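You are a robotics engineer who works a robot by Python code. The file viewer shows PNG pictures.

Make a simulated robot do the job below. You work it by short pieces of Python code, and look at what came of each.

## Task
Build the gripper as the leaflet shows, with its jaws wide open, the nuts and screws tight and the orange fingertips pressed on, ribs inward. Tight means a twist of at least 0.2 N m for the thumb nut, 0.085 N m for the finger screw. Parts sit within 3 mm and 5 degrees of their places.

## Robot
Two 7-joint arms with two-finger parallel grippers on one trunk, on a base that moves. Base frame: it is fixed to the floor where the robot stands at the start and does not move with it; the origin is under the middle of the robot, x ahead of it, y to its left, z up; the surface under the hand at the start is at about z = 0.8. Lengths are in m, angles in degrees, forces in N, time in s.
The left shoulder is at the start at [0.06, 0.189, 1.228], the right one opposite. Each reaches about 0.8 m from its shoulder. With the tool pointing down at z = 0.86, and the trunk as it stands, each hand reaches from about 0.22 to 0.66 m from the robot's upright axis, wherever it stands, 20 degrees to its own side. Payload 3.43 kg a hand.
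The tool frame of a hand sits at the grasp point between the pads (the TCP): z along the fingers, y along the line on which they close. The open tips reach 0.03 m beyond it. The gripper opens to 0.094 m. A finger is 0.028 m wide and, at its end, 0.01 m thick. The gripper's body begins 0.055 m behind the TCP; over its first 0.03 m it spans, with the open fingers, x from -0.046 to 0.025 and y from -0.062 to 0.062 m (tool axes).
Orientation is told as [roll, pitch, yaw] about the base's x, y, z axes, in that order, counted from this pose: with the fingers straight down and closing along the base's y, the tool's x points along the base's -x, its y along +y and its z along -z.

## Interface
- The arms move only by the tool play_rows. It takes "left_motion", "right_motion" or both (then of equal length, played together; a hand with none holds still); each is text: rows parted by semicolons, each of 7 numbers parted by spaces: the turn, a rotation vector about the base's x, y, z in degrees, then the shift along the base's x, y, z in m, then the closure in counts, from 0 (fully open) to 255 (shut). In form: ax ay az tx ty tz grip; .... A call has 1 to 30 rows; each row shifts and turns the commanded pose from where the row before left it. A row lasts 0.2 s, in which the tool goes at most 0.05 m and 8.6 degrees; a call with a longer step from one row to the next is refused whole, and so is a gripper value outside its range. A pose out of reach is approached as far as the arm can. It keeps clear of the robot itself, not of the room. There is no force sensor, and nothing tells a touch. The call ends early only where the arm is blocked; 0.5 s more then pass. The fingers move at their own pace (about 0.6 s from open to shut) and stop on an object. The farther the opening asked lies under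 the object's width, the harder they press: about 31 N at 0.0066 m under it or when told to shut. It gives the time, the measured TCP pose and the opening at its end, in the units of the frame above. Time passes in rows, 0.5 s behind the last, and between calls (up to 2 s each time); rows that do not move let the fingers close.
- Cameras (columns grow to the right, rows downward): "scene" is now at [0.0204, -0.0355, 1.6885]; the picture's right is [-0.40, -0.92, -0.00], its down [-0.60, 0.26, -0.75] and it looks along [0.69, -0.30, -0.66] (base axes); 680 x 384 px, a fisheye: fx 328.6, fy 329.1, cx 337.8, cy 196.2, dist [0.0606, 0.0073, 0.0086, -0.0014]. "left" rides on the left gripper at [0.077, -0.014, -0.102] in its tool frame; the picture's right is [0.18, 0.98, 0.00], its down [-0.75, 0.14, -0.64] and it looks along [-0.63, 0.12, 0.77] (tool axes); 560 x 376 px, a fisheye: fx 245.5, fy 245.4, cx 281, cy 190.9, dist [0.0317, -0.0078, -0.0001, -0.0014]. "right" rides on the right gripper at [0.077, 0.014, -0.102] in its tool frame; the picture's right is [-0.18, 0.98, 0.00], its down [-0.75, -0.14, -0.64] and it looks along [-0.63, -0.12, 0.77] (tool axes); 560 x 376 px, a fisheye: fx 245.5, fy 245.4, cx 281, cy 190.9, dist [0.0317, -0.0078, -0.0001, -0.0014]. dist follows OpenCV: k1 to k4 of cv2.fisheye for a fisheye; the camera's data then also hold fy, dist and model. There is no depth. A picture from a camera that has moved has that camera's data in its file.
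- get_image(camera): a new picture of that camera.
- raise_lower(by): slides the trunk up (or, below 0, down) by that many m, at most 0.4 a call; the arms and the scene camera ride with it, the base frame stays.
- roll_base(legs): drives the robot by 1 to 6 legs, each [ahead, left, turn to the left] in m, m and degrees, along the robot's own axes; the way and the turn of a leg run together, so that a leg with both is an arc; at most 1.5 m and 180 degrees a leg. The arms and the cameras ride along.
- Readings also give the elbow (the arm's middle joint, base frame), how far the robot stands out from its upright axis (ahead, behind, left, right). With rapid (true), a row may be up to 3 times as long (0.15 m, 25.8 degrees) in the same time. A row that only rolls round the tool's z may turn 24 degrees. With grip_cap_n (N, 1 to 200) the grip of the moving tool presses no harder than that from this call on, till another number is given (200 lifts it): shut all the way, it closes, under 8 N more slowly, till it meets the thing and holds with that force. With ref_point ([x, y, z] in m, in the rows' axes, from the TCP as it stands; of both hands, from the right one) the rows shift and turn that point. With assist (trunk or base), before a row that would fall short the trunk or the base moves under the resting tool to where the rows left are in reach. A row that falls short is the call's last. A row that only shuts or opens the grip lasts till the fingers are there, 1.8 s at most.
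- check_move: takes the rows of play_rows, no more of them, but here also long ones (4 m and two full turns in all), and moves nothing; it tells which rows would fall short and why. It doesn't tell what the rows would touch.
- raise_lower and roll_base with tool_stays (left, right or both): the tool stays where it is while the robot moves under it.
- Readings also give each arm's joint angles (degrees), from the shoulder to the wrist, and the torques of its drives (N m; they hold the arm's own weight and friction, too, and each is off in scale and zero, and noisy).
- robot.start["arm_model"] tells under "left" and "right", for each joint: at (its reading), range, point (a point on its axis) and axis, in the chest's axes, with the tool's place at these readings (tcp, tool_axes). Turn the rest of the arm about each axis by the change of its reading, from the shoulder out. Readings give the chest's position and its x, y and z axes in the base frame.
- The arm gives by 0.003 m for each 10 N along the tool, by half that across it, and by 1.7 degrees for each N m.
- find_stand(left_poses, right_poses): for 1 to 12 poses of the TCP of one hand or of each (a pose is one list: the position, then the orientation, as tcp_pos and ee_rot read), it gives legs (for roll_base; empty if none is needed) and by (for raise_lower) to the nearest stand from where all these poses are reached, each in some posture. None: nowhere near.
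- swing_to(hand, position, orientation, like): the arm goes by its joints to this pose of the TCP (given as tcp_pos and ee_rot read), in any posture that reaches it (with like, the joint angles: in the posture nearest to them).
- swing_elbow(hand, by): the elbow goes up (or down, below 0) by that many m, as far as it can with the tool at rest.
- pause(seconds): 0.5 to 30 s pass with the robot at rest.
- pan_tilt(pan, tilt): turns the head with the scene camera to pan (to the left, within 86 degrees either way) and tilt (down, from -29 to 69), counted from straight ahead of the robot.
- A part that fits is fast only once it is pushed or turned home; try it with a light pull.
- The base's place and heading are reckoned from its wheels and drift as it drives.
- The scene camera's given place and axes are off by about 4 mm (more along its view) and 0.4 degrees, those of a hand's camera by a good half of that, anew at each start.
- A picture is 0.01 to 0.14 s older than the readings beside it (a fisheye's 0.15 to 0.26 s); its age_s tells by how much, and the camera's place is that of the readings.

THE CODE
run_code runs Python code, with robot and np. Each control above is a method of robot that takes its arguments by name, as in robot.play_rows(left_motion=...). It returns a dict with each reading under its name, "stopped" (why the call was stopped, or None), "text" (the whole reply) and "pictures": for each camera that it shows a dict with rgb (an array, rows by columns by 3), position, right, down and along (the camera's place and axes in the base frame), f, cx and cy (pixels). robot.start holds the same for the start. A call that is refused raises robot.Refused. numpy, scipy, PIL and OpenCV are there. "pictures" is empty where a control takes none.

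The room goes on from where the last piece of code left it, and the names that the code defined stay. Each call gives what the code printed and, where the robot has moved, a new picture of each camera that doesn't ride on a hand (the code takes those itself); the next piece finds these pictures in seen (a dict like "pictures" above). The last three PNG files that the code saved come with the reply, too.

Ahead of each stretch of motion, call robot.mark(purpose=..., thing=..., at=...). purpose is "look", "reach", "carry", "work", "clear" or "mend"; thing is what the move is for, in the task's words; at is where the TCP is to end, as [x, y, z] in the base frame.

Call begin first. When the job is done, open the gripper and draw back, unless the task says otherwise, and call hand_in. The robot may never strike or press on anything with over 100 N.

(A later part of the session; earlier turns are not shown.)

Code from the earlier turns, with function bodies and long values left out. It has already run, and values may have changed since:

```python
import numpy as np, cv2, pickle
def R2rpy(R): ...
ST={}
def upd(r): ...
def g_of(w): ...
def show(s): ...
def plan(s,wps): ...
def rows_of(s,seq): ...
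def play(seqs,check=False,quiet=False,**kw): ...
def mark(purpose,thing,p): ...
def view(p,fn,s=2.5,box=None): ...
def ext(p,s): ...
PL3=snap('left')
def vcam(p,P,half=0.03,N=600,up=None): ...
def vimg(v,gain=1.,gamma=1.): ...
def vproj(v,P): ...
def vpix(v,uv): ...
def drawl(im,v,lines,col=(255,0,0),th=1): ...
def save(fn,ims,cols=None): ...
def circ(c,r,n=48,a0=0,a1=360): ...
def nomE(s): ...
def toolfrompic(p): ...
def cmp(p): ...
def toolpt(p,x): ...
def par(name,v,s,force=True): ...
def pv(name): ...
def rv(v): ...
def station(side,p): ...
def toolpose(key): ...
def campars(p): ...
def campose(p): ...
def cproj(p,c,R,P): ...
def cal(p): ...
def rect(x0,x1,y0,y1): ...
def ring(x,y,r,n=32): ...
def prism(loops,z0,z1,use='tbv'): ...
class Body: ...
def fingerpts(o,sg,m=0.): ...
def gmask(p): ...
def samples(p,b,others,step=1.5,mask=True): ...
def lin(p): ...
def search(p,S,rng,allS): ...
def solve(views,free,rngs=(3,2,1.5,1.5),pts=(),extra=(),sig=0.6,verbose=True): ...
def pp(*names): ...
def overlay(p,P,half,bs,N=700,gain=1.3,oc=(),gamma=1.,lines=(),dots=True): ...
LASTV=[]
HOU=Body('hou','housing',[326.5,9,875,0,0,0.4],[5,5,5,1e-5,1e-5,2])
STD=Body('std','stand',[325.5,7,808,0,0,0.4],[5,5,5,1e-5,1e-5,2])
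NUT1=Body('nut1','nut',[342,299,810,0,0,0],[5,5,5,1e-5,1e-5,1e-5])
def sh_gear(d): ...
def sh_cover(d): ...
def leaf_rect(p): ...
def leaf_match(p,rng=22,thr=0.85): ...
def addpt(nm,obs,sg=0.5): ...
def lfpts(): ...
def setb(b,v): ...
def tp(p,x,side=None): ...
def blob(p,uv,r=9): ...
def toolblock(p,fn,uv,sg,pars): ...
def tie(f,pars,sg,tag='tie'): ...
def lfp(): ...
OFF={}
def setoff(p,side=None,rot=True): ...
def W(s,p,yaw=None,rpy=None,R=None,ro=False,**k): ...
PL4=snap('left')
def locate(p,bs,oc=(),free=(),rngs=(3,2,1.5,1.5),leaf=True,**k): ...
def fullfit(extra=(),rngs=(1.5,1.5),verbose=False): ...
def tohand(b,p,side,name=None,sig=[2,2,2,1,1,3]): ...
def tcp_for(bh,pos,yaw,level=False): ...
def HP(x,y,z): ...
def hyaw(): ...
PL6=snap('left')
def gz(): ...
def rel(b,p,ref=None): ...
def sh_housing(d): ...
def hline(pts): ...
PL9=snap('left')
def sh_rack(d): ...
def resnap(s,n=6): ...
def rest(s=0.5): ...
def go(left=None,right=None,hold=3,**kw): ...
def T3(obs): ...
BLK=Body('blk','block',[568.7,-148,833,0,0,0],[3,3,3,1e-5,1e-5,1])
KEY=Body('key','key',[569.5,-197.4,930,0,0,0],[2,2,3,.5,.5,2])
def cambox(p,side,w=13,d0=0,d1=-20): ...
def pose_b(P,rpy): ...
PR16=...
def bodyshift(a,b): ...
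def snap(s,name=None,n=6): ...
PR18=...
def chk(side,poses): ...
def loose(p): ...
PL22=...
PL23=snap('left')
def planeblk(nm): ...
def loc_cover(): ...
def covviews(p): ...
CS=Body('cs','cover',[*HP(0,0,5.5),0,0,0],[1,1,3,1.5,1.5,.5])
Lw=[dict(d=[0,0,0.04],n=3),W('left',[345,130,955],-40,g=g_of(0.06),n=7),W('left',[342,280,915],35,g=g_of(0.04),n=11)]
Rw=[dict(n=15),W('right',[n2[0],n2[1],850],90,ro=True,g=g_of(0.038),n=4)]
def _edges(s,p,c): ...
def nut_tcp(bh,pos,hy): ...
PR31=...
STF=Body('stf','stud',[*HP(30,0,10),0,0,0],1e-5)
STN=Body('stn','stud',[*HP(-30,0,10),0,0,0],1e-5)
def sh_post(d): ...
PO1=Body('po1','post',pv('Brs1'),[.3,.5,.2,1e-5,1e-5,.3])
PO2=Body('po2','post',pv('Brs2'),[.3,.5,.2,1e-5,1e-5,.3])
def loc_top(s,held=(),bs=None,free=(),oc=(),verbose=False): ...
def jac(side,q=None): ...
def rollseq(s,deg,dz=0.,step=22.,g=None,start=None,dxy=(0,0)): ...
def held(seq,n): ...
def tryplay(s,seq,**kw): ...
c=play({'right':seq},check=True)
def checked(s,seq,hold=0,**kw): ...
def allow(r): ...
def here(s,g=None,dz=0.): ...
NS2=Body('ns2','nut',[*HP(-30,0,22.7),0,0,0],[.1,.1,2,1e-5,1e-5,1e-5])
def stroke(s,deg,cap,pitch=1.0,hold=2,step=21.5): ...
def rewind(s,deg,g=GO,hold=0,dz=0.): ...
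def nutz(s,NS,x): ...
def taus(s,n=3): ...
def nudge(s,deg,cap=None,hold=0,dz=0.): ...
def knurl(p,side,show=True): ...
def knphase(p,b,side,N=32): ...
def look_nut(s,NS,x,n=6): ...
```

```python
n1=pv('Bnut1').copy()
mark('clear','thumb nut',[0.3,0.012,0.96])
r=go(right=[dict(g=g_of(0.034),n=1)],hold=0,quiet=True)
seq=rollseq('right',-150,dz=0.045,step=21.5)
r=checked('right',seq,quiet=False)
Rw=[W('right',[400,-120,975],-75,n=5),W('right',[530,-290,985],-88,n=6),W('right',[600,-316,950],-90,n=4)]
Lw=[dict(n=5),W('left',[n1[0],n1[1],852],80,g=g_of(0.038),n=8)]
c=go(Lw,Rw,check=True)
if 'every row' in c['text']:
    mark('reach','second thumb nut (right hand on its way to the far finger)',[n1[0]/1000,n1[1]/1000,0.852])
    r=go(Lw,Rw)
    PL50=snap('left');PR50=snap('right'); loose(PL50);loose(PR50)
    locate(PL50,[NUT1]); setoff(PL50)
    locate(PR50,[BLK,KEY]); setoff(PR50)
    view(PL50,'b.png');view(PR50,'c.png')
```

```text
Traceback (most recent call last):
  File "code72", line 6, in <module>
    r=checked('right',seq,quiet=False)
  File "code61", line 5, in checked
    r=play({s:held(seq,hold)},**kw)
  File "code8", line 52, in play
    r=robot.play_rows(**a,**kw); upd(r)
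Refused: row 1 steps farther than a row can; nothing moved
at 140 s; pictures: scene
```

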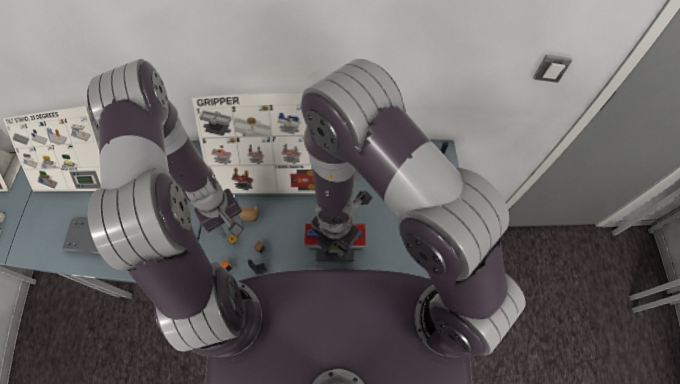

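```python
r=checked('right',rollseq('right',-165,step=23.9),quiet=False)
Rw=[dict(d=[0,0,0.035],n=2),W('right',[390,-110,975],-62,n=4),W('right',[530,-290,985],-85,n=6),W('right',[600,-316,950],-90,n=4)]
Lw=[dict(n=5),W('left',[n1[0],n1[1],852],80,g=g_of(0.038),n=8)]
c=go(Lw,Rw,check=True)
if 'every row' in c['text']:
    mark('reach','second thumb nut (right hand on its way to the far finger)',[n1[0]/1000,n1[1]/1000,0.852])
    r=go(Lw,Rw)
    PL50=snap('left');PR50=snap('right'); loose(PL50);loose(PR50)
    locate(PL50,[NUT1]); setoff(PL50)
    locate(PR50,[BLK,KEY]); setoff(PR50)
    view(PL50,'b.png');view(PR50,'c.png')
```

```text
right: p=[0.3001 0.0112 0.9143] rpy=[ -0.1  -0.5 -49.6] open=0.0340 | meas-cmd mm=[ 0.64  2.76 -0.64] deg=[-0.45 -0.25  0.4 ]
   q=[-43.8  38.5  22.1 119.8  54.8  -0.4  39. ] tau=[-0.04 -9.72 -5.64 -0.96  0.09  0.06  0.17] chest=[0.0328 0.0005 1.2175] t=141.9
right hand would fall short: row 3, 4, 5, 6, 7, 8, 9, 10, 11, 12, 13, 14, 15, 16 (row 3: joint 5 at its end (1 is at the shoulder); short by 0.01 m and 2.0 degrees; another posture of the arm reaches the last pose; with assist the robot looks for a place from which the rows are in reach)
at 142 s; pictures: scene
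```

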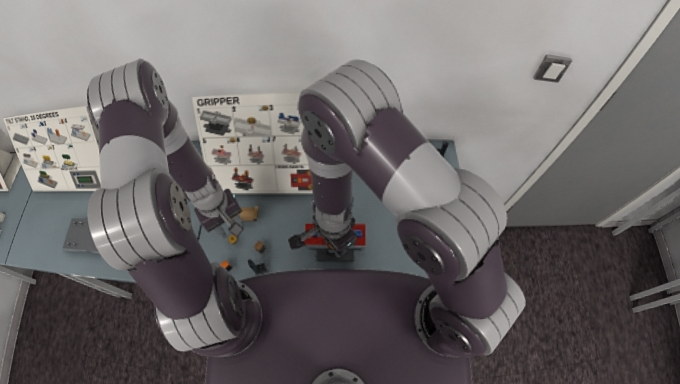

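```python
opts={
'a':[dict(d=[0,0,0.03],rpy=[0,0,-26],n=3),W('right',[310,0,965],6,n=4),W('right',[400,-120,980],45,n=6),W('right',[530,-290,985],80,n=6),W('right',[600,-316,950],90,n=4)],
'b':[dict(d=[0,0,0.03],n=3),W('right',[310,0,965],-50,n=4),W('right',[400,-120,980],-62,n=8),W('right',[530,-290,985],-85,n=6),W('right',[600,-316,950],-90,n=4)],
'c':[dict(d=[0,0,0.03],rpy=[0,0,-35],n=2),W('right',[315,-20,965],-20,n=3),W('right',[400,-120,980],-40,n=6),W('right',[530,-290,985],-75,n=6),W('right',[600,-316,950],-90,n=4)],
'd':[dict(d=[0,0,0.03],n=2),W('right',[315,-60,965],rpy=[0,-8,-50],n=3),W('right',[400,-150,980],rpy=[0,-4,-62],n=4),W('right',[530,-290,985],-85,n=6),W('right',[600,-316,950],-90,n=4)],
'e':[dict(d=[0,0,0.03],n=2),W('right',[320,-120,965],-55,n=4),W('right',[420,-220,980],-70,n=4),W('right',[530,-290,985],-85,n=4),W('right',[600,-316,950],-90,n=4)]}
for k,w in opts.items(): print(k,end=' '); go(right=w,check=True)
```

```text
a right hand would fall short: row 7, 10, 12, 14, 15, 16, 17, 18, 19, 20, 21, 22, 23 (row 7: joint 5 at its end (1 is at the shoulder); short by 0.008 m and 8.0 degrees; another posture of the arm reaches the last pose; with assist the robot looks for a place from which the rows are in reach)
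b every row is in reach
c right hand would fall short: row 7, 9, 10, 11, 12, 13, 14, 15, 16, 17, 18, 19, 20 (row 7: joint 5 at its end (1 is at the shoulder); short by 0.01 m and 2.0 degrees; another posture of the arm reaches the last pose; with assist the robot looks for a place from which the rows are in reach)
d right hand would fall short: row 11, 12, 13, 14, 15, 16, 17, 18 (row 11: joint 5 at its end (1 is at the shoulder); short by 0.026 m and 3.0 degrees; another posture of the arm reaches the last pose; with assist the robot looks for a place from which the rows are in reach)
e right hand would fall short: row 9, 10, 11, 12, 13, 14, 15, 16, 18 (row 9: joint 4, 5 at its end (1 is at the shoulder); short by 0.03 m and 3.0 degrees; another posture of the arm reaches the last pose; with assist the robot looks for a place from which the rows are in reach)
at 142 s; pictures: scene
```

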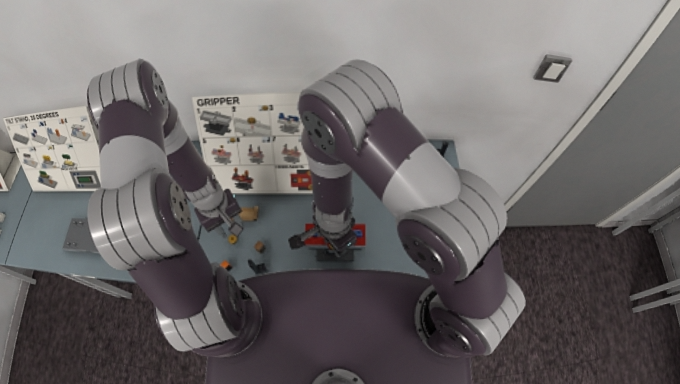

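```python
seq=plan('right',opts['b'])
mark('clear','thumb nut',[0.35,-0.05,0.975])
r=play({'right':seq[:11]})
c=play({'right':seq[11:]},check=True)
```

```text
right: p=[ 0.342  -0.0461  0.9727] rpy=[ -0.6  -0.2 -55.9] open=0.0340 | meas-cmd mm=[-1.24  2.43 -1.68] deg=[-0.5   0.39  0.1 ]
   q=[-29.4  34.5   9.6 129.8  -2.2   6.5  87.7] tau=[-0.53 -9.95 -5.19 -1.87  0.01  0.12  0.11] chest=[0.0316 0.0008 1.2219] t=146.0
every row is in reach
at 146 s; pictures: scene
```

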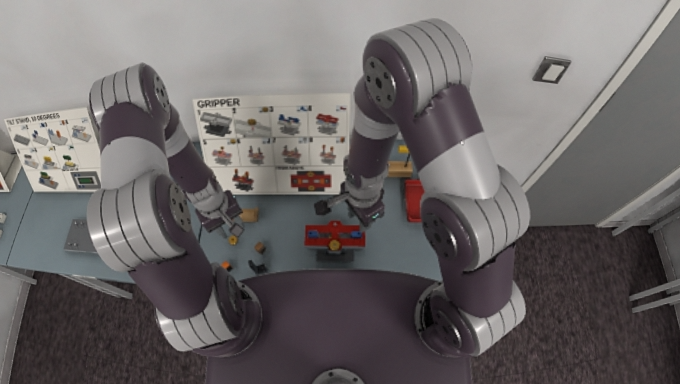

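```python
Ls=plan('left',[W('left',[n1[0],n1[1]-3,880],60,n=5),W('left',[n1[0],n1[1],852],80,g=g_of(0.038),n=5)])
S={'left':[here('left')]*4+Ls,'right':seq[11:]}
c=play(S,check=True)
if 'every row' in c['text']:
    mark('reach','second thumb nut (right hand on its way to the far finger)',[n1[0]/1000,n1[1]/1000,0.852])
    r=play({k:held(v,3) for k,v in S.items()})
    PL50=snap('left');PR50=snap('right'); loose(PL50);loose(PR50)
    locate(PL50,[NUT1]); setoff(PL50)
    locate(PR50,[BLK,KEY]); setoff(PR50)
    view(PL50,'b.png');view(PR50,'c.png')
```

```text
every row is in reach
left: p=[0.3386 0.3002 0.8527] rpy=[-0.1  0.3 80.4] open=0.0387 | meas-cmd mm=[-0.97  2.3   1.56] deg=[-0.31 -0.05  0.4 ]
   q=[24.1 28.3 61.7 89.3 29.   0.7 27. ] tau=[ -0.44 -10.01  -7.32  -0.57   0.07   0.08  -0.03] chest=[ 0.0335 -0.0004  1.223 ] t=150.0
right: p=[ 0.6001 -0.3185  0.948 ] rpy=[  0.   -0.3 -89.9] open=0.0340 | meas-cmd mm=[ 0.61  1.2  -2.13] deg=[-0.3 -0.   0.1]
   q=[14.6 68.7 -5.1 71.2 -0.4 45.1 76. ] tau=[ -0.24 -15.78  -9.23  -4.69   0.     0.08   0.14] chest=[ 0.0335 -0.0004  1.223 ] t=150.0
left66/nut1 n=84 med=0.20 | left66/pts n=4 med=0.05
left true [339.09 299.93 852.08] [-0.12  0.31 80.3 ] true-cmd [-0.47  2.    0.94] [-0.32 -0.06  0.3 ]
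right67/blk n=6 med=0.42 | right67/key n=76 med=0.47
right true [ 599.12 -318.22  948.85] [ -0.04  -0.25 -89.86] true-cmd [-0.35  1.51 -1.28] [-0.25  0.04  0.14]
at 150 s; pictures: scene, b.png, c.png
```

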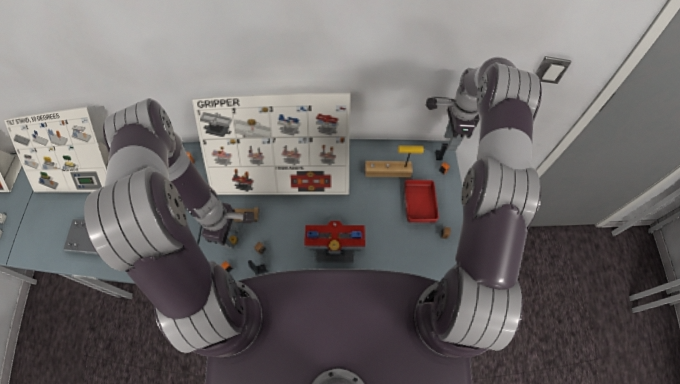

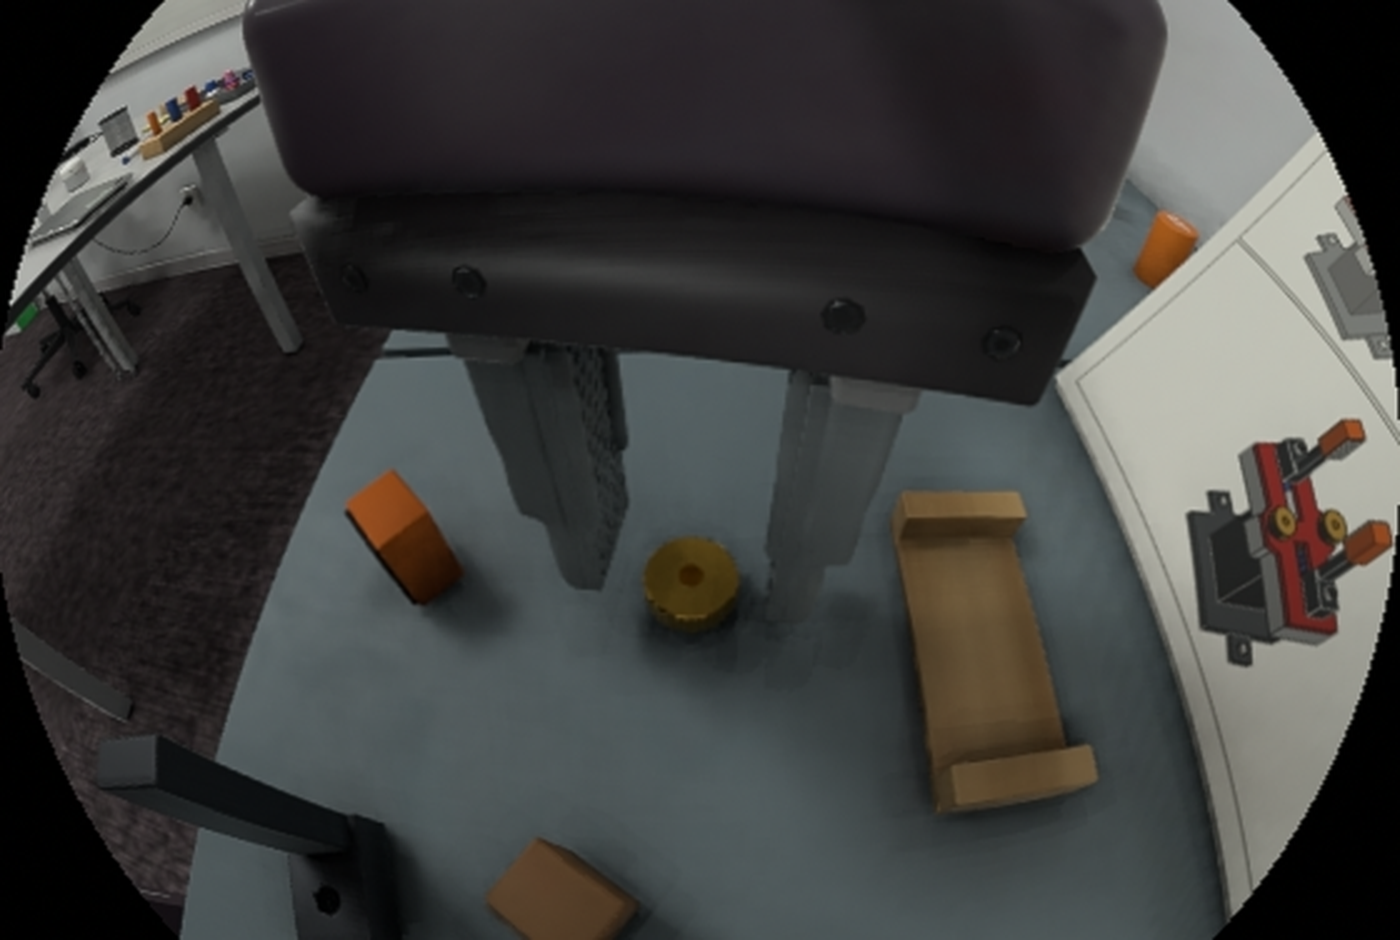

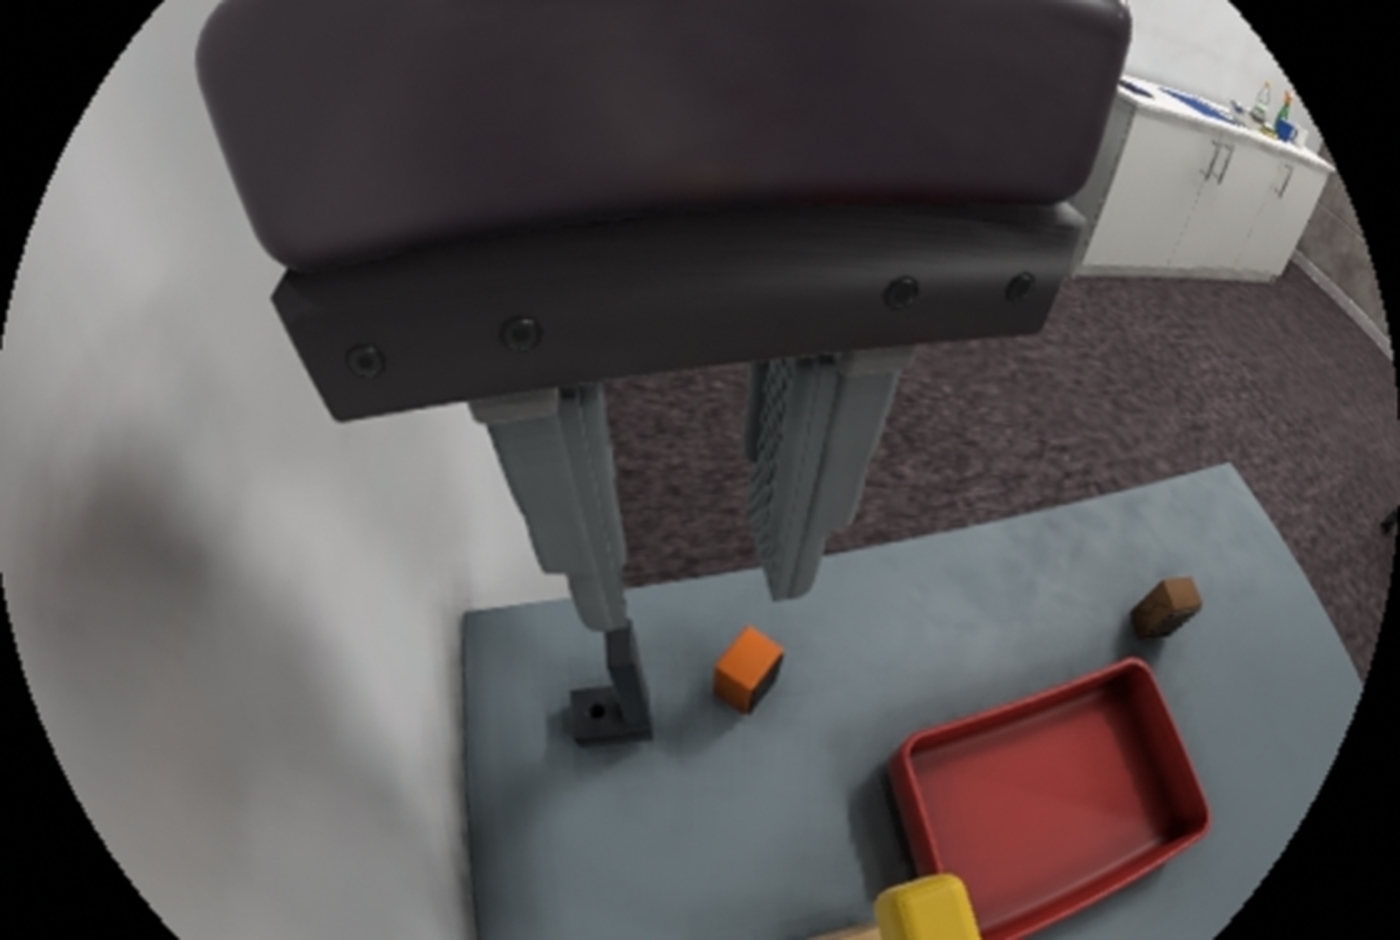

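```python
mark('reach','second thumb nut',[n1[0]/1000,n1[1]/1000,0.832])
r=go([W('left',[n1[0],n1[1],n1[2]+19.8],n=3),dict(n=1),dict(g=255,n=1)],hold=1,grip_cap_n=20)
PL51=snap('left'); loose(PL51); locate(PL51,[NUT1]); setoff(PL51)
NH1=tohand(NUT1,PL51,'left',sig=[1,1,.3,.2,.2,1e-5]); pp('Bnut1H'); solve([(PL51,[NH1],[])],['Bnut1H']); pp('Bnut1H')
P=nut_tcp(NH1,HP(30,0,28),128); print(P)
wp=[W('left',[345,297,870],82,n=4),W('left',[375,220,935],95,n=5),W('left',[368,70,948],118,n=7),W('left',P+[0,6,12],127,n=3),W('left',P,128,n=2)]
c=go(wp,check=True)
if 'every row' in c['text']:
    mark('carry','second thumb nut onto the far stud',P/1000)
    r=go(wp); allow(r)
    PL52=loc_top('left',[NH1],[HOU,CS,PO1,PO2,STD,NS2],verbose=True); print('nut',rel(NH1,PL52))
    solve([(PL52,[NH1],[])],['Bnut1H']); pp('Bnut1H'); print('nut',rel(NH1,PL52))
    save('a.png',[overlay(PL52,HP(5,0,10),70,[HOU,CS,PO1,PO2,NH1,NS2],1100,gain=1.6)])
```

```text
left: p=[0.3392 0.2997 0.8311] rpy=[ 0.1  0.3 80.4] open=0.0238 | meas-cmd mm=[-0.15  1.42  0.33] deg=[-0.28  0.15  0.4 ]
   q=[24.1 31.  65.1 83.5 29.1  0.5 26.8] tau=[-0.5  -9.7  -7.3  -0.6   0.04  0.05 -0.06] chest=[ 0.0335 -0.0005  1.223 ] t=152.2
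left68/nut1 n=57 med=0.12 | left68/pts n=2 med=0.03
left true [338.83 300.43 830.92] [ 0.01  0.29 80.27] true-cmd [-0.53  2.13  0.15] [-0.29  0.06  0.27]
Bnut1H [ -0.02  -0.09 -19.01  -0.01  -0.29 -80.27] +- [1.  1.  0.3 0.2 0.2 0. ]
left68/nut1H n=57 med=0.12
Bnut1H [ -0.02  -0.07 -19.01  -0.01  -0.3  -80.27] +- [0.2  0.2  0.28 0.2  0.2  0.  ]
[359.8736  12.1371 922.7927]
every row is in reach
left: p=[0.3588 0.0107 0.923 ] rpy=[ -0.2   0.2 128. ] open=0.0238 | meas-cmd mm=[-1.62  0.68  0.35] deg=[-0.03 -0.28  0.  ]
   q=[-33.9  18.   56.5  89.3  -0.5  15.9 162. ] tau=[ -0.36 -10.47  -9.09  -2.26   0.06   0.05  -0.05] chest=[ 0.032  -0.0017  1.2187] t=158.1
["left joints allow a turn about the tool's z of: [330.0, -10.0]"]
left69/hou n=102 med=0.21 | left69/cs n=391 med=0.25 | left69/po1 n=103 med=0.39 | left69/po2 n=16 med=0.64 | left69/std n=81 med=0.46 | left69/pts n=8 med=0.18
left true [359.65  10.49 923.79] [ -0.07   0.12 127.97] true-cmd [-0.76  0.48  1.14] [-0.05 -0.13 -0.03]
nut [29.82   -1.6646 28.9983  0.1903  0.0465 47.738 ]
left69/nut1H n=60 med=0.11
Bnut1H [ -0.12  -0.23 -18.98  -0.    -0.29 -80.27] +- [0.18 0.12 0.27 0.2  0.2  0.  ]
nut [30.0025 -1.6446 29.0324  0.1852  0.0445 47.738 ]
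at 158 s; pictures: scene, a.png
```

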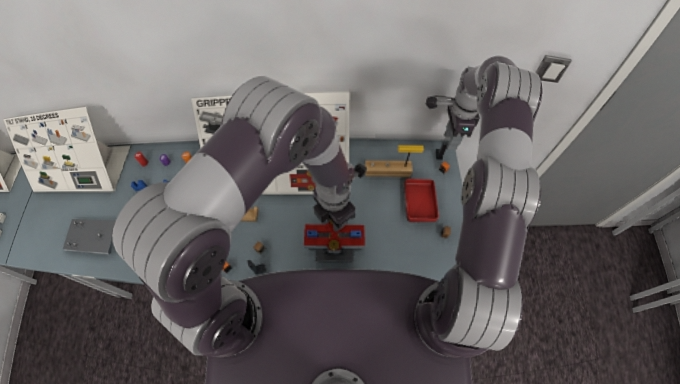

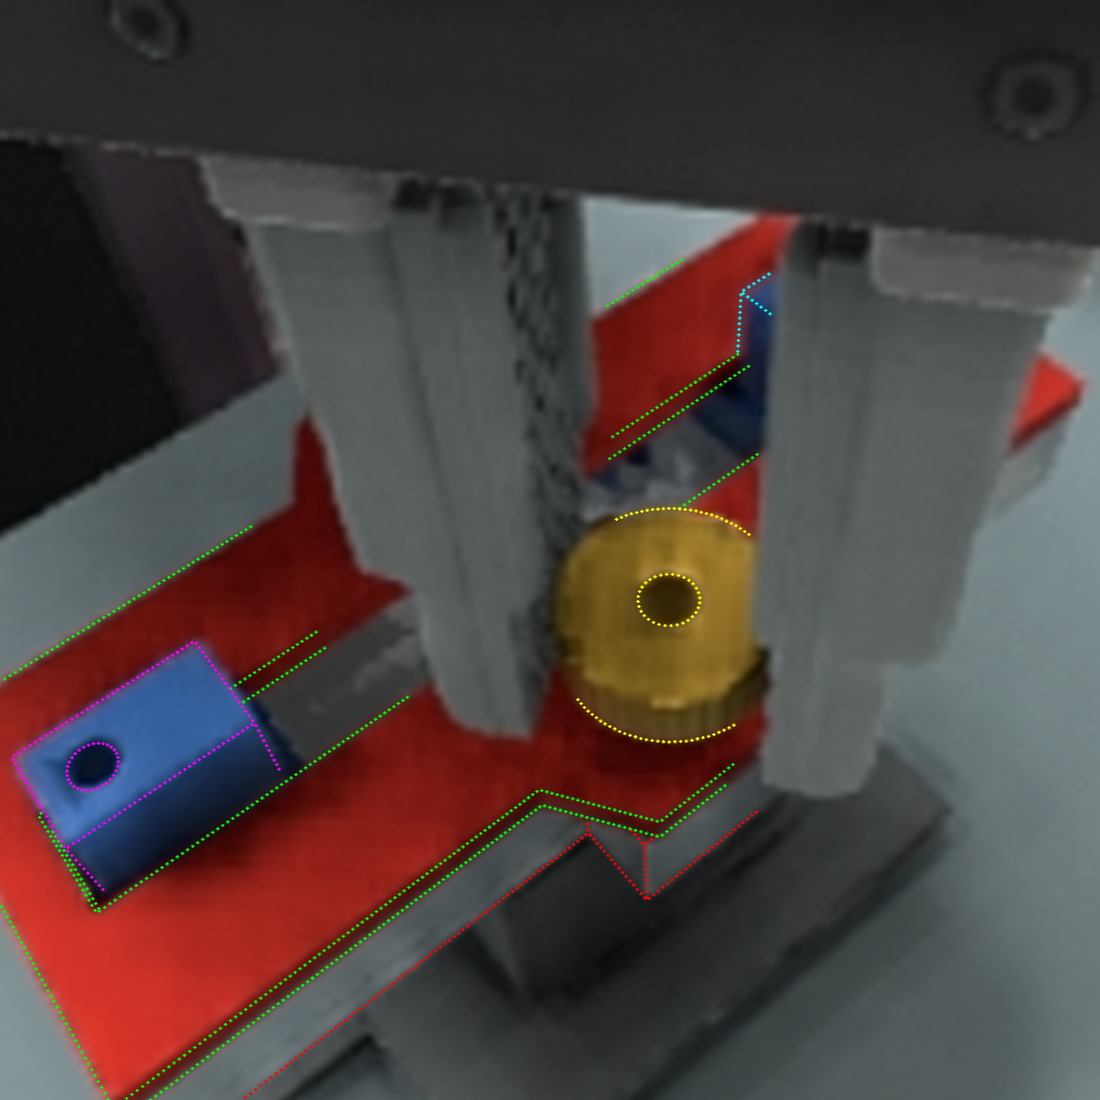

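```python
e=rel(NH1,PL52)
r=go([dict(d=(np.array([30.0,0,25.4])-e[:3])/1000,n=2)],quiet=True)
PL53=loc_top('left',[NH1],[HOU,CS,PO1,PO2,STD,NS2]); e=rel(NH1,PL53); print('nut',e)
if np.hypot(e[0]-30,e[1])<0.9:
    tau0=ST['left']['tau'].copy()
    mark('work','second thumb nut onto the far stud',P/1000)
    r=go([dict(d=np.array([(30-e[0])*.8,-e[1]*.8,-0.3])/1000,n=1),dict(d=[0,0,(22.7-e[2]+0.3)/1000],n=2)])
    PL54=loc_top('left',[NH1],[HOU,CS,PO1,PO2,STD,NS2]); print('nut',rel(NH1,PL54)); print('dtau',ST['left']['tau']-tau0,'per N up',-jac('left')[2])
```

```text
left true [360.12  12.52 920.42] [ -0.05   0.17 128.  ] true-cmd [-0.29  0.87  1.4 ] [-0.1  -0.14  0.  ]
nut [30.4753  0.3742 25.6597  0.1319  0.032  47.7685]
left: p=[0.3601 0.0126 0.9184] rpy=[ -0.2   0.2 128. ] open=0.0238 | meas-cmd mm=[0.05 1.25 2.35] deg=[-0.03 -0.28  0.  ]
   q=[-33.5  18.8  56.8  88.9  -0.5  15.3 161.6] tau=[-0.21 -8.95 -7.93 -1.98  0.05 -0.12 -0.02] chest=[ 0.0315 -0.0017  1.2187] t=160.6
left true [359.78  12.42 919.3 ] [ -0.05   0.18 127.99] true-cmd [-0.25  1.07  3.25] [-0.11 -0.15 -0.01]
nut [30.1351  0.2683 24.5463  0.121   0.0279 47.7564]
dtau [-0.04  1.61  1.1   0.07  0.12 -0.23 -0.04] per N up [ 0.      0.3199  0.2687  0.1063  0.0001  0.0006 -0.    ]
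at 161 s; pictures: scene
```

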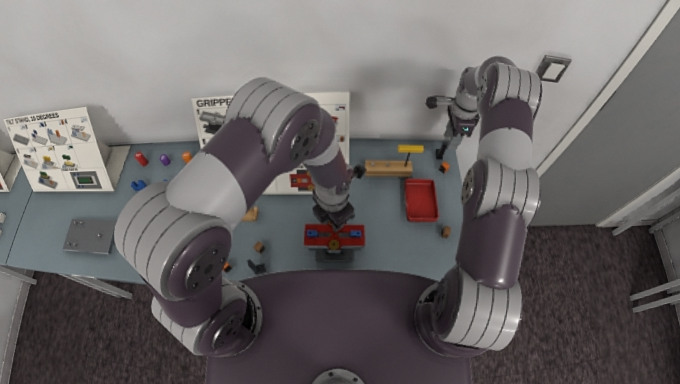

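```python
mark('work','screw the second thumb nut down',P/1000)
r=checked('left',rollseq('left',320,dz=-0.0003,step=21.5),hold=2); allow(r)
PL55=loc_top('left',[NH1],[HOU,CS,PO1,PO2,STD,NS2]); print('nut',rel(NH1,PL55))
NS1=Body('ns1','nut',[*HP(30,0,23.5),0,0,0],[.1,.1,2,1e-5,1e-5,1e-5]); solve([(PL55,[NS1],[])],['Bns1']); print(rel(NS1,PL55))
save('a.png',[overlay(PL55,HP(5,0,10),70,[HOU,CS,PO1,PO2,NH1,NS2],900,gain=1.6)])
```

```text
left: p=[0.3592 0.0132 0.9174] rpy=[ -0.1   0.1 168.1] open=0.0238 | meas-cmd mm=[-0.86  1.87  1.65] deg=[ 0.08 -0.12  0.1 ]
   q=[ -33.5   19.6   54.    91.1   -0.3   15.1 -158.4] tau=[ 0.45 -9.73 -8.86 -2.1  -0.14 -0.13 -0.06] chest=[ 0.0321 -0.0021  1.2133] t=164.1
["left joints allow a turn about the tool's z of: [10.0, -330.0]"]
left true [359.89  12.13 918.51] [ -0.1    0.12 169.32] true-cmd [-0.13  0.77  2.76] [ 0.07 -0.13  1.32]
nut [30.1472  0.1895 23.7521  0.1338  0.1524 89.082 ]
left72/ns1 n=55 med=0.21
[30.0041  0.0332 22.8463  0.      0.      0.0368]
at 164 s; pictures: scene, a.png
```

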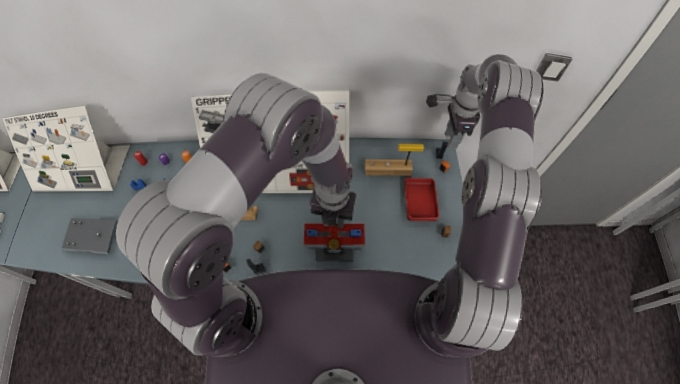

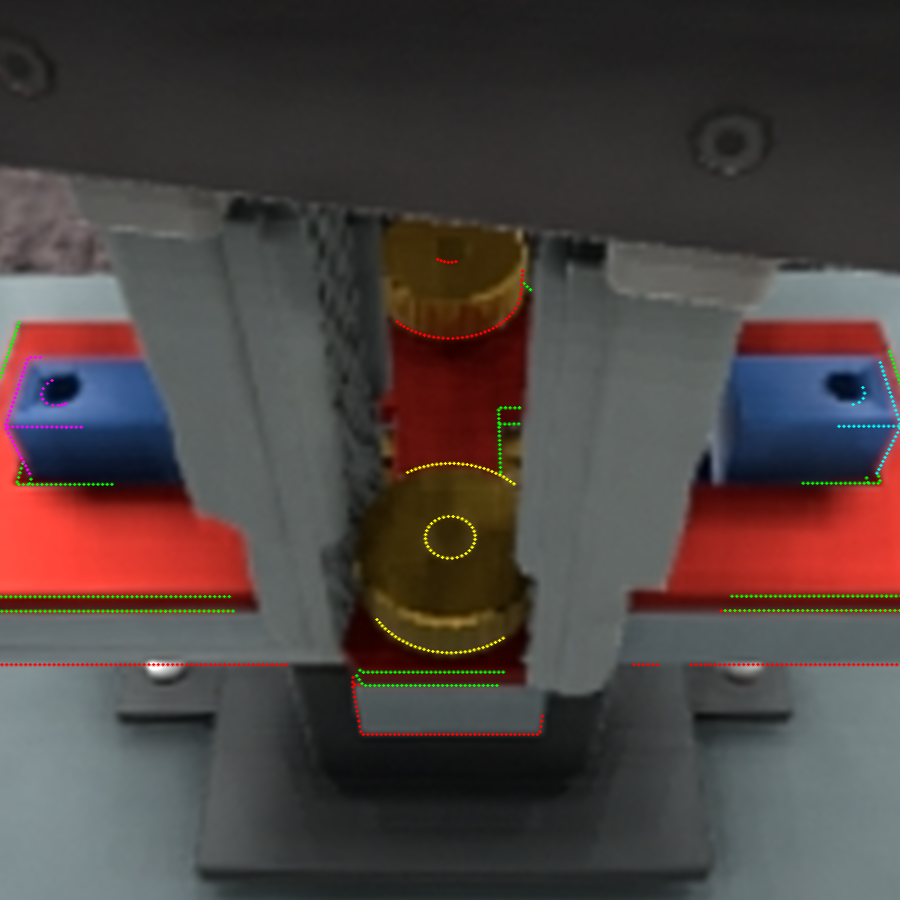

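```python
mark('work','screw the second thumb nut down',P/1000)
for k in range(3):
    r=rewind('left',320,dz=0.0012 if k==0 else 0)
    r=stroke('left',320,20,hold=2)
    p=look_nut('left',NS1,30)
```

```text
left: p=[0.3608 0.0113 0.9157] rpy=[  0.    0.  167.9] open=0.0240 | meas-cmd mm=[ 0.76 -0.1  -0.37] deg=[ 0.   0.  -0.1]
   q=[ -33.5   21.9   48.9   95.1   -0.2   14.1 -158.7] tau=[ 0.58 -9.29 -6.97 -0.64 -0.11  0.5  -0.05] chest=[ 0.0346 -0.0028  1.2094] t=171.9
left73 tcp [ 0.31 -0.04 42.1 ] [ -0.06   0.05 168.6 ] nut z 21.96 {'amp': 0.006, 'hand': 2.13, 'world': 1.98}
left: p=[0.3592 0.0119 0.9147] rpy=[ -0.1  -0.1 168.3] open=0.0239 | meas-cmd mm=[-0.87  0.59 -0.48] deg=[0.12 0.08 0.3 ]
   q=[ -33.4   22.1   47.    96.6    0.2   14.2 -159. ] tau=[ 0.65 -9.52 -7.63 -0.93 -0.12  0.46 -0.02] chest=[ 0.0322 -0.0025  1.2045] t=180.0
left74 tcp [ 0.31 -0.06 40.5 ] [ -0.08  -0.02 168.42] nut z 21.05 {'amp': 0.008, 'hand': 10.27, 'world': 9.94}
left: p=[0.359  0.0125 0.9145] rpy=[ -0.1  -0.1 168.7] open=0.0241 | meas-cmd mm=[-1.07  1.13  0.21] deg=[0.12 0.08 0.7 ]
   q=[ -33.6   24.    44.3   98.4   -0.4   13.3 -157.6] tau=[-0.27 -9.9  -7.63 -1.48 -0.03  0.2   0.02] chest=[ 0.0326 -0.0012  1.203 ] t=187.8
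left75 tcp [ 0.23 -0.02 39.13] [ -0.14  -0.06 168.78] nut z 20.35 {'amp': 0.007, 'hand': 8.19, 'world': 8.22}
at 188 s; pictures: scene
```

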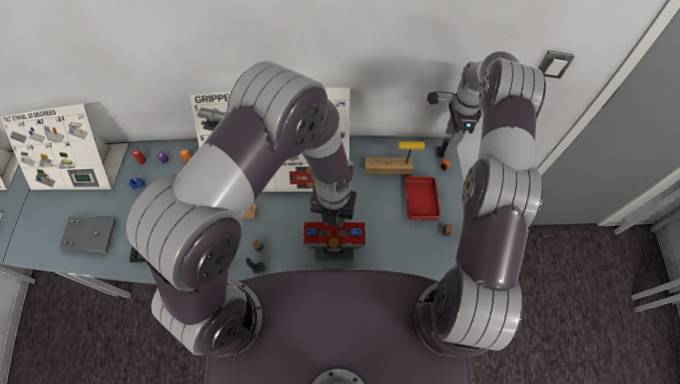

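```python
mark('work','tighten the second thumb nut',P/1000)
r=rewind('left',215,dz=0.0004)
r=play({'left':[here('left',255)]*2},grip_cap_n=200)
p=look_nut('left',NS1,30)
for k in range(4): nudge('left',20)
rest(); print(ST['left']['tau'])
p=look_nut('left',NS1,30)
```

```text
left: p=[0.3606 0.0113 0.9142] rpy=[ 0.1  0.  23.7] open=0.0234 | meas-cmd mm=[ 0.54 -0.05 -0.49] deg=[0.09 0.04 0.7 ]
   q=[-33.4  24.5  43.6  98.9   0.1  12.9  56.6] tau=[  0.08 -10.11  -7.33  -0.59  -0.08   0.74   0.01] chest=[ 0.0331 -0.0016  1.203 ] t=191.4
left76 tcp [-0.36  0.12 38.57] [ 0.04 -0.07 23.79] nut z 20.25 {'amp': 0.007, 'hand': 5.05, 'world': 6.35}
turn 20: tau5 0.07 tau7 -0.06 lag -0.60 q5+q7 36.8 open 0.0234 t 192.1 tau [ -0.88 -10.08  -7.58  -0.91   0.07   0.78  -0.06] 
turn 20: tau5 0.00 tau7 -0.03 lag -0.80 q5+q7 16.9 open 0.0234 t 192.6 tau [  0.51 -10.61  -6.99   0.2    0.     0.83  -0.03] 
turn 20: tau5 -0.04 tau7 -0.07 lag -0.50 q5+q7 -3.4 open 0.0234 t 193.3 tau [  0.07 -10.62  -7.19  -0.17  -0.04   0.78  -0.07] 
turn 20: tau5 -0.03 tau7 -0.08 lag -0.60 q5+q7 -23.3 open 0.0234 t 193.8 tau [ -0.05 -10.36  -7.15  -0.2   -0.03   0.82  -0.08] 
[ -0.06 -10.5   -7.16  -0.29  -0.13   0.76   0.  ]
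left77 tcp [-0.17  0.74 38.33] [ -0.22  -0.21 -56.12] nut z 19.59 {'amp': 0.077, 'hand': 8.3, 'world': 8.44}
at 194 s; pictures: scene
```

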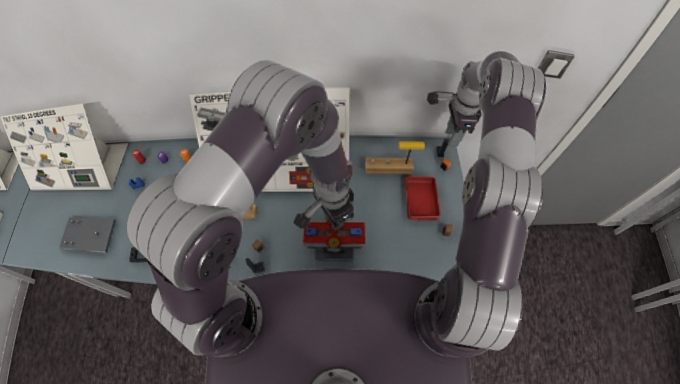

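```python
for k in range(7):
    t=nudge('left',20,dz=-0.00005)
    if t<-0.25: break
rest(); print(ST['left']['tau'])
p=look_nut('left',NS1,30)
```

```text
turn 20: tau5 0.06 tau7 -0.08 lag -0.70 q5+q7 -43.2 open 0.0234 t 194.9 tau [ 0.16 -9.85 -7.42 -0.29  0.06  1.03 -0.08] 
turn 20: tau5 -0.08 tau7 -0.08 lag -0.70 q5+q7 -63.3 open 0.0234 t 195.5 tau [  0.82 -10.18  -7.99  -1.18  -0.08   0.68  -0.08] 
turn 20: tau5 -0.21 tau7 -0.12 lag -0.80 q5+q7 -83.2 open 0.0234 t 196.1 tau [  0.67 -10.31  -7.97  -1.04  -0.21   0.75  -0.12] 
turn 20: tau5 -0.31 tau7 -0.07 lag -0.80 q5+q7 -103.0 open 0.0234 t 196.7 tau [  0.72 -10.41  -7.79  -0.85  -0.31   0.7   -0.07] 
turn 20: tau5 -0.18 tau7 -0.16 lag -1.10 q5+q7 -122.6 open 0.0234 t 197.3 tau [ -0.71 -10.14  -8.5   -1.46  -0.18   0.42  -0.16] 
turn 20: tau5 -0.20 tau7 -0.18 lag -0.90 q5+q7 -142.7 open 0.0234 t 197.9 tau [ -0.56 -10.69  -8.37  -1.63  -0.2    0.33  -0.18] 
turn 20: tau5 -0.26 tau7 -0.21 lag -1.00 q5+q7 -163.0 open 0.0234 t 198.7 tau [ -0.36 -10.45  -8.49  -1.73  -0.26   0.28  -0.21] 
[ -0.23 -10.64  -8.53  -1.78  -0.03   0.3   -0.09]
left78 tcp [ 0.38 -0.12 38.17] [ -0.19  -0.15 163.83] nut z 20.04 {'amp': 0.006, 'hand': 4.86, 'world': 11.18}
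at 199 s; pictures: scene
```

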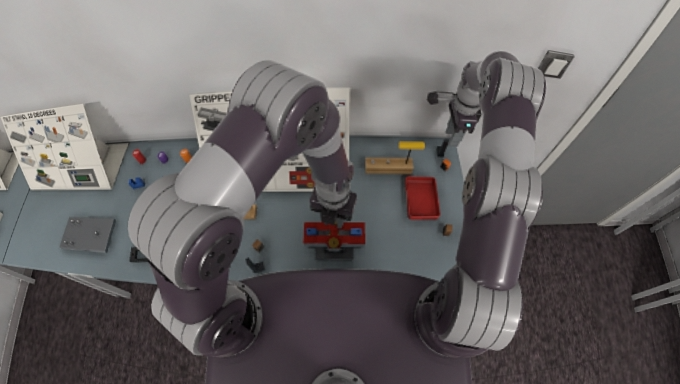

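```python
mark('work','tighten the second thumb nut',P/1000)
r=rewind('left',165,dz=0.0003)
r=play({'left':[here('left',255)]*2},grip_cap_n=200)
for k in range(8):
    t=nudge('left',20,dz=-0.00003)
    if t<-0.36 or ST['left']['o']>0.02365: break
```

```text
left: p=[0.3597 0.0123 0.9125] rpy=[  0.    0.5 -31.5] open=0.0237 | meas-cmd mm=[-0.34  0.93 -2.14] deg=[0.26 0.43 0.5 ]
   q=[-33.4  25.2  42.9  99.    0.4  13.3   1.2] tau=[ -0.36 -10.16  -7.65  -1.47  -0.05   0.03  -0.08] chest=[ 0.0318 -0.0012  1.2032] t=202.2
turn 20: tau5 -0.26 tau7 -0.28 lag -1.00 q5+q7 -17.7 open 0.0235 t 202.8 tau [ -0.63 -10.38  -7.57  -1.31  -0.26   0.01  -0.28] 
turn 20: tau5 -0.19 tau7 -0.28 lag -1.10 q5+q7 -37.7 open 0.0235 t 203.4 tau [ -0.76 -10.42  -8.46  -1.81  -0.19   0.37  -0.28] 
turn 20: tau5 -0.10 tau7 -0.37 lag -1.10 q5+q7 -57.7 open 0.0238 t 204.0 tau [ -1.   -10.74  -8.54  -1.61  -0.1    0.35  -0.37]
at 204 s; pictures: scene
```

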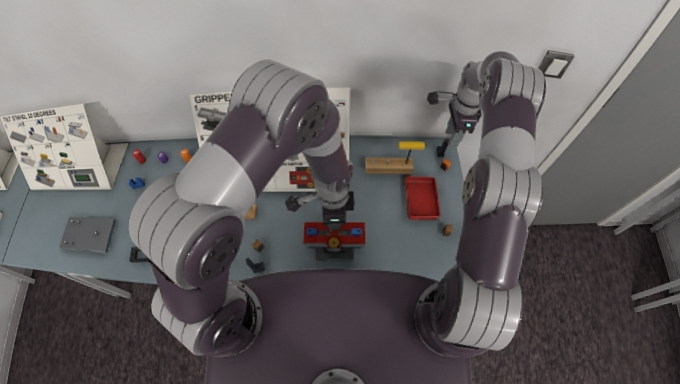

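```python
t=nudge('left',20)
if ST['left']['o']<0.0237 and t>-0.45: t=nudge('left',20)
rest(); print(ST['left']['tau'],ST['left']['o'])
p=look_nut('left',NS1,30)
save('a.png',[overlay(p,HP(5,0,10),70,[],900,gain=1.6)])
```

```text
turn 20: tau5 -0.09 tau7 0.07 lag -0.40 q5+q7 -78.5 open 0.0234 t 204.9 tau [-1.13 -9.94 -6.73 -0.21 -0.09  0.51  0.07] 
turn 20: tau5 -0.20 tau7 -0.13 lag -0.80 q5+q7 -98.0 open 0.0237 t 205.4 tau [  0.35 -10.46  -6.92   0.16  -0.2    0.91  -0.13] 
[ 0.16 -9.89 -7.01  0.16 -0.19  1.03 -0.15] 0.0237
left79 tcp [ 0.74  0.98 38.6 ] [  -0.      0.09 -131.19] nut z 19.62 {'amp': 0.034, 'hand': 7.39, 'world': 11.2}
at 206 s; pictures: scene, a.png
```

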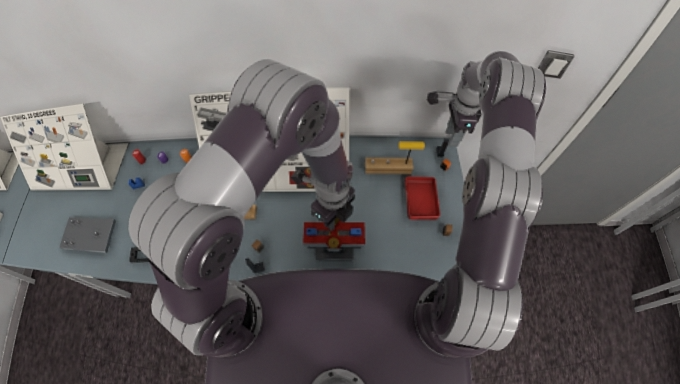

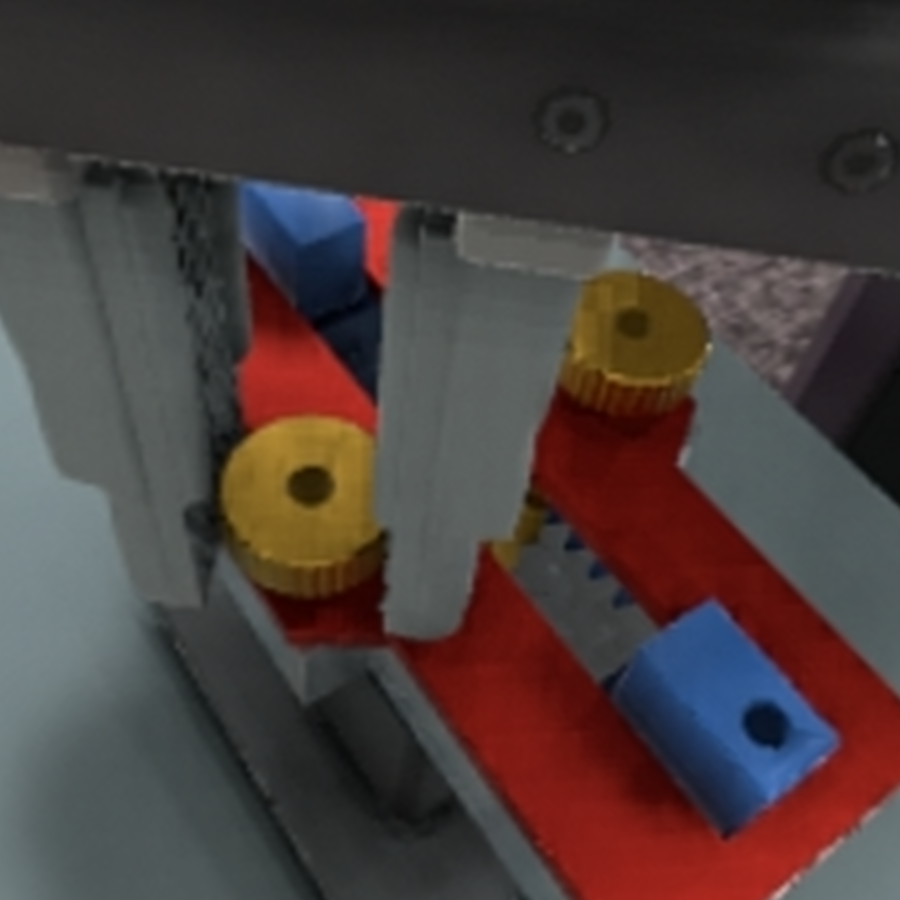

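```python
mark('clear','second thumb nut',HP(30,0,55)/1000)
r=go([dict(g=g_of(0.034),n=1)],hold=0,quiet=True)
OFF['left']=(np.array([-0.5,1.0,0.8]),OFF['left'][1])
wp=[W('left',HP(28,0,56),-110,n=3),W('left',HP(-28,0,56),-62,n=6),W('left',HP(-30,0,39.3),-38,n=3)]
c=go(wp,check=True)
if 'every row' in c['text']:
    mark('reach','first thumb nut, for a final tightening',HP(-30,0,39)/1000)
    r=go(wp,hold=2)
    p=look_nut('left',NS2,-30)
```

```text
every row is in reach
left: p=[0.2993 0.0128 0.9121] rpy=[  0.1   0.3 -37.5] open=0.0339 | meas-cmd mm=[-1.1   1.56 -2.18] deg=[0.26 0.18 0.5 ]
   q=[-40.3  21.6  46.5 107.5  -0.3   4.6   2.8] tau=[-0.46 -9.07 -6.69 -0.12  0.03  0.21  0.01] chest=[ 0.0329 -0.0018  1.2103] t=209.5
left80 tcp [ 0.05  0.7  37.92] [  0.04   0.3  -37.21] nut z 19.63 {'amp': 0.008, 'hand': 7.21, 'world': 3.75}
at 210 s; pictures: scene
```

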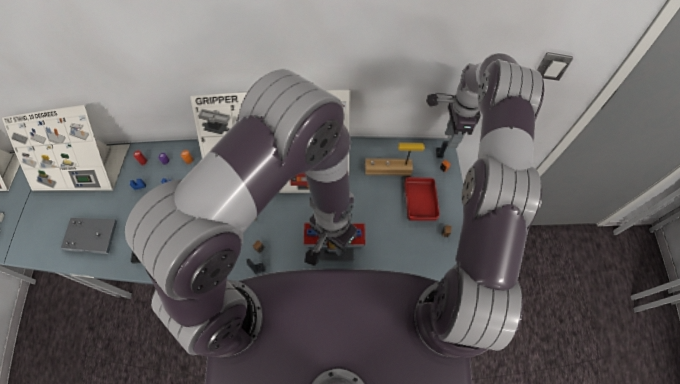

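```python
mark('work','final tightening of the first thumb nut',HP(-30,0,39)/1000)
r=go([dict(d=[0,-0.0007,0.0007],n=1),dict(g=255,n=1)],hold=1,grip_cap_n=200)
o0=ST['left']['o']; T=[]
for k in range(5):
    t=nudge('left',12); T.append(t)
    if t<-0.45 or (len(T)>1 and min(T[:-1])<-0.3 and t>min(T)+0.12): break
```

```text
left: p=[0.2992 0.0123 0.9123] rpy=[ -0.1   0.4 -37.5] open=0.0240 | meas-cmd mm=[-1.2   1.82 -2.68] deg=[0.17 0.38 0.5 ]
   q=[-40.5  21.5  46.4 107.5  -0.4   4.8   3. ] tau=[-0.66 -9.78 -7.95 -1.17  0.06 -0.02 -0.02] chest=[ 0.033  -0.0015  1.2102] t=210.4
turn 12: tau5 -0.06 tau7 -0.15 lag -0.80 q5+q7 -9.1 open 0.0237 t 211.0 tau [-0.41 -9.62 -7.9  -1.1  -0.06  0.1  -0.15] 
turn 12: tau5 -0.22 tau7 -0.28 lag -0.90 q5+q7 -21.0 open 0.024 t 211.7 tau [-0.43 -9.29 -8.2  -0.84 -0.22  0.09 -0.28] 
turn 12: tau5 -0.19 tau7 -0.22 lag -0.90 q5+q7 -33.0 open 0.024 t 212.2 tau [-0.45 -9.83 -7.98 -1.04 -0.19  0.11 -0.22] 
turn 12: tau5 -0.23 tau7 -0.20 lag -1.00 q5+q7 -44.9 open 0.0236 t 212.7 tau [-0.58 -9.68 -7.84 -1.08 -0.23  0.09 -0.2 ] 
turn 12: tau5 -0.18 tau7 -0.25 lag -1.10 q5+q7 -56.7 open 0.0237 t 213.3 tau [-0.15 -8.49 -6.68 -0.96 -0.18  0.05 -0.25]
at 213 s; pictures: scene
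```

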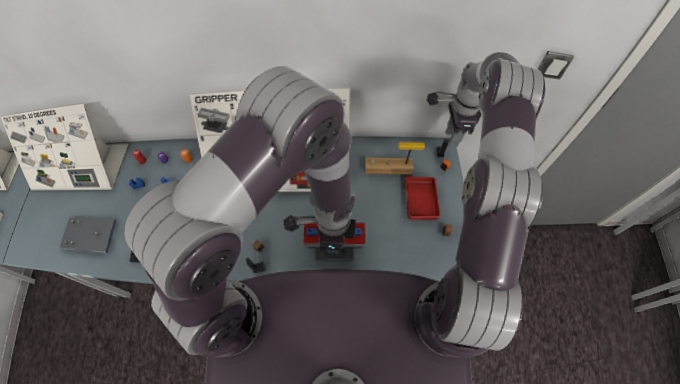

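```python
nudge('left',70)
p=look_nut('left',NS2,-30)
# finger pictures for modelling
F1V=[PL3,PL4,PL6,PL9,PL22,PL23,PR18,PR31,PL50,PL51]
ims=[overlay(q,[252,212,835],50,[],400,gain=2.6,gamma=.8) for q in F1V]+[overlay(q,[628,-316,835],50,[],400,gain=2.2,gamma=.8) for q in (PR16,PR50)]
FVW=LASTV[-12:]
save('a.png',ims,4)
```

```text
turn 70: tau5 -0.14 tau7 -0.05 lag -0.60 q5+q7 -127.1 open 0.0235 t 214.4 tau [-0.4  -9.41 -7.07 -1.16 -0.14  0.21 -0.05] 
left81 tcp [ 0.44  0.1  38.87] [  -0.35    0.24 -165.36] nut z 19.9 {'amp': 0.049, 'hand': 6.64, 'world': 10.03}
at 214 s; pictures: scene, a.png
```

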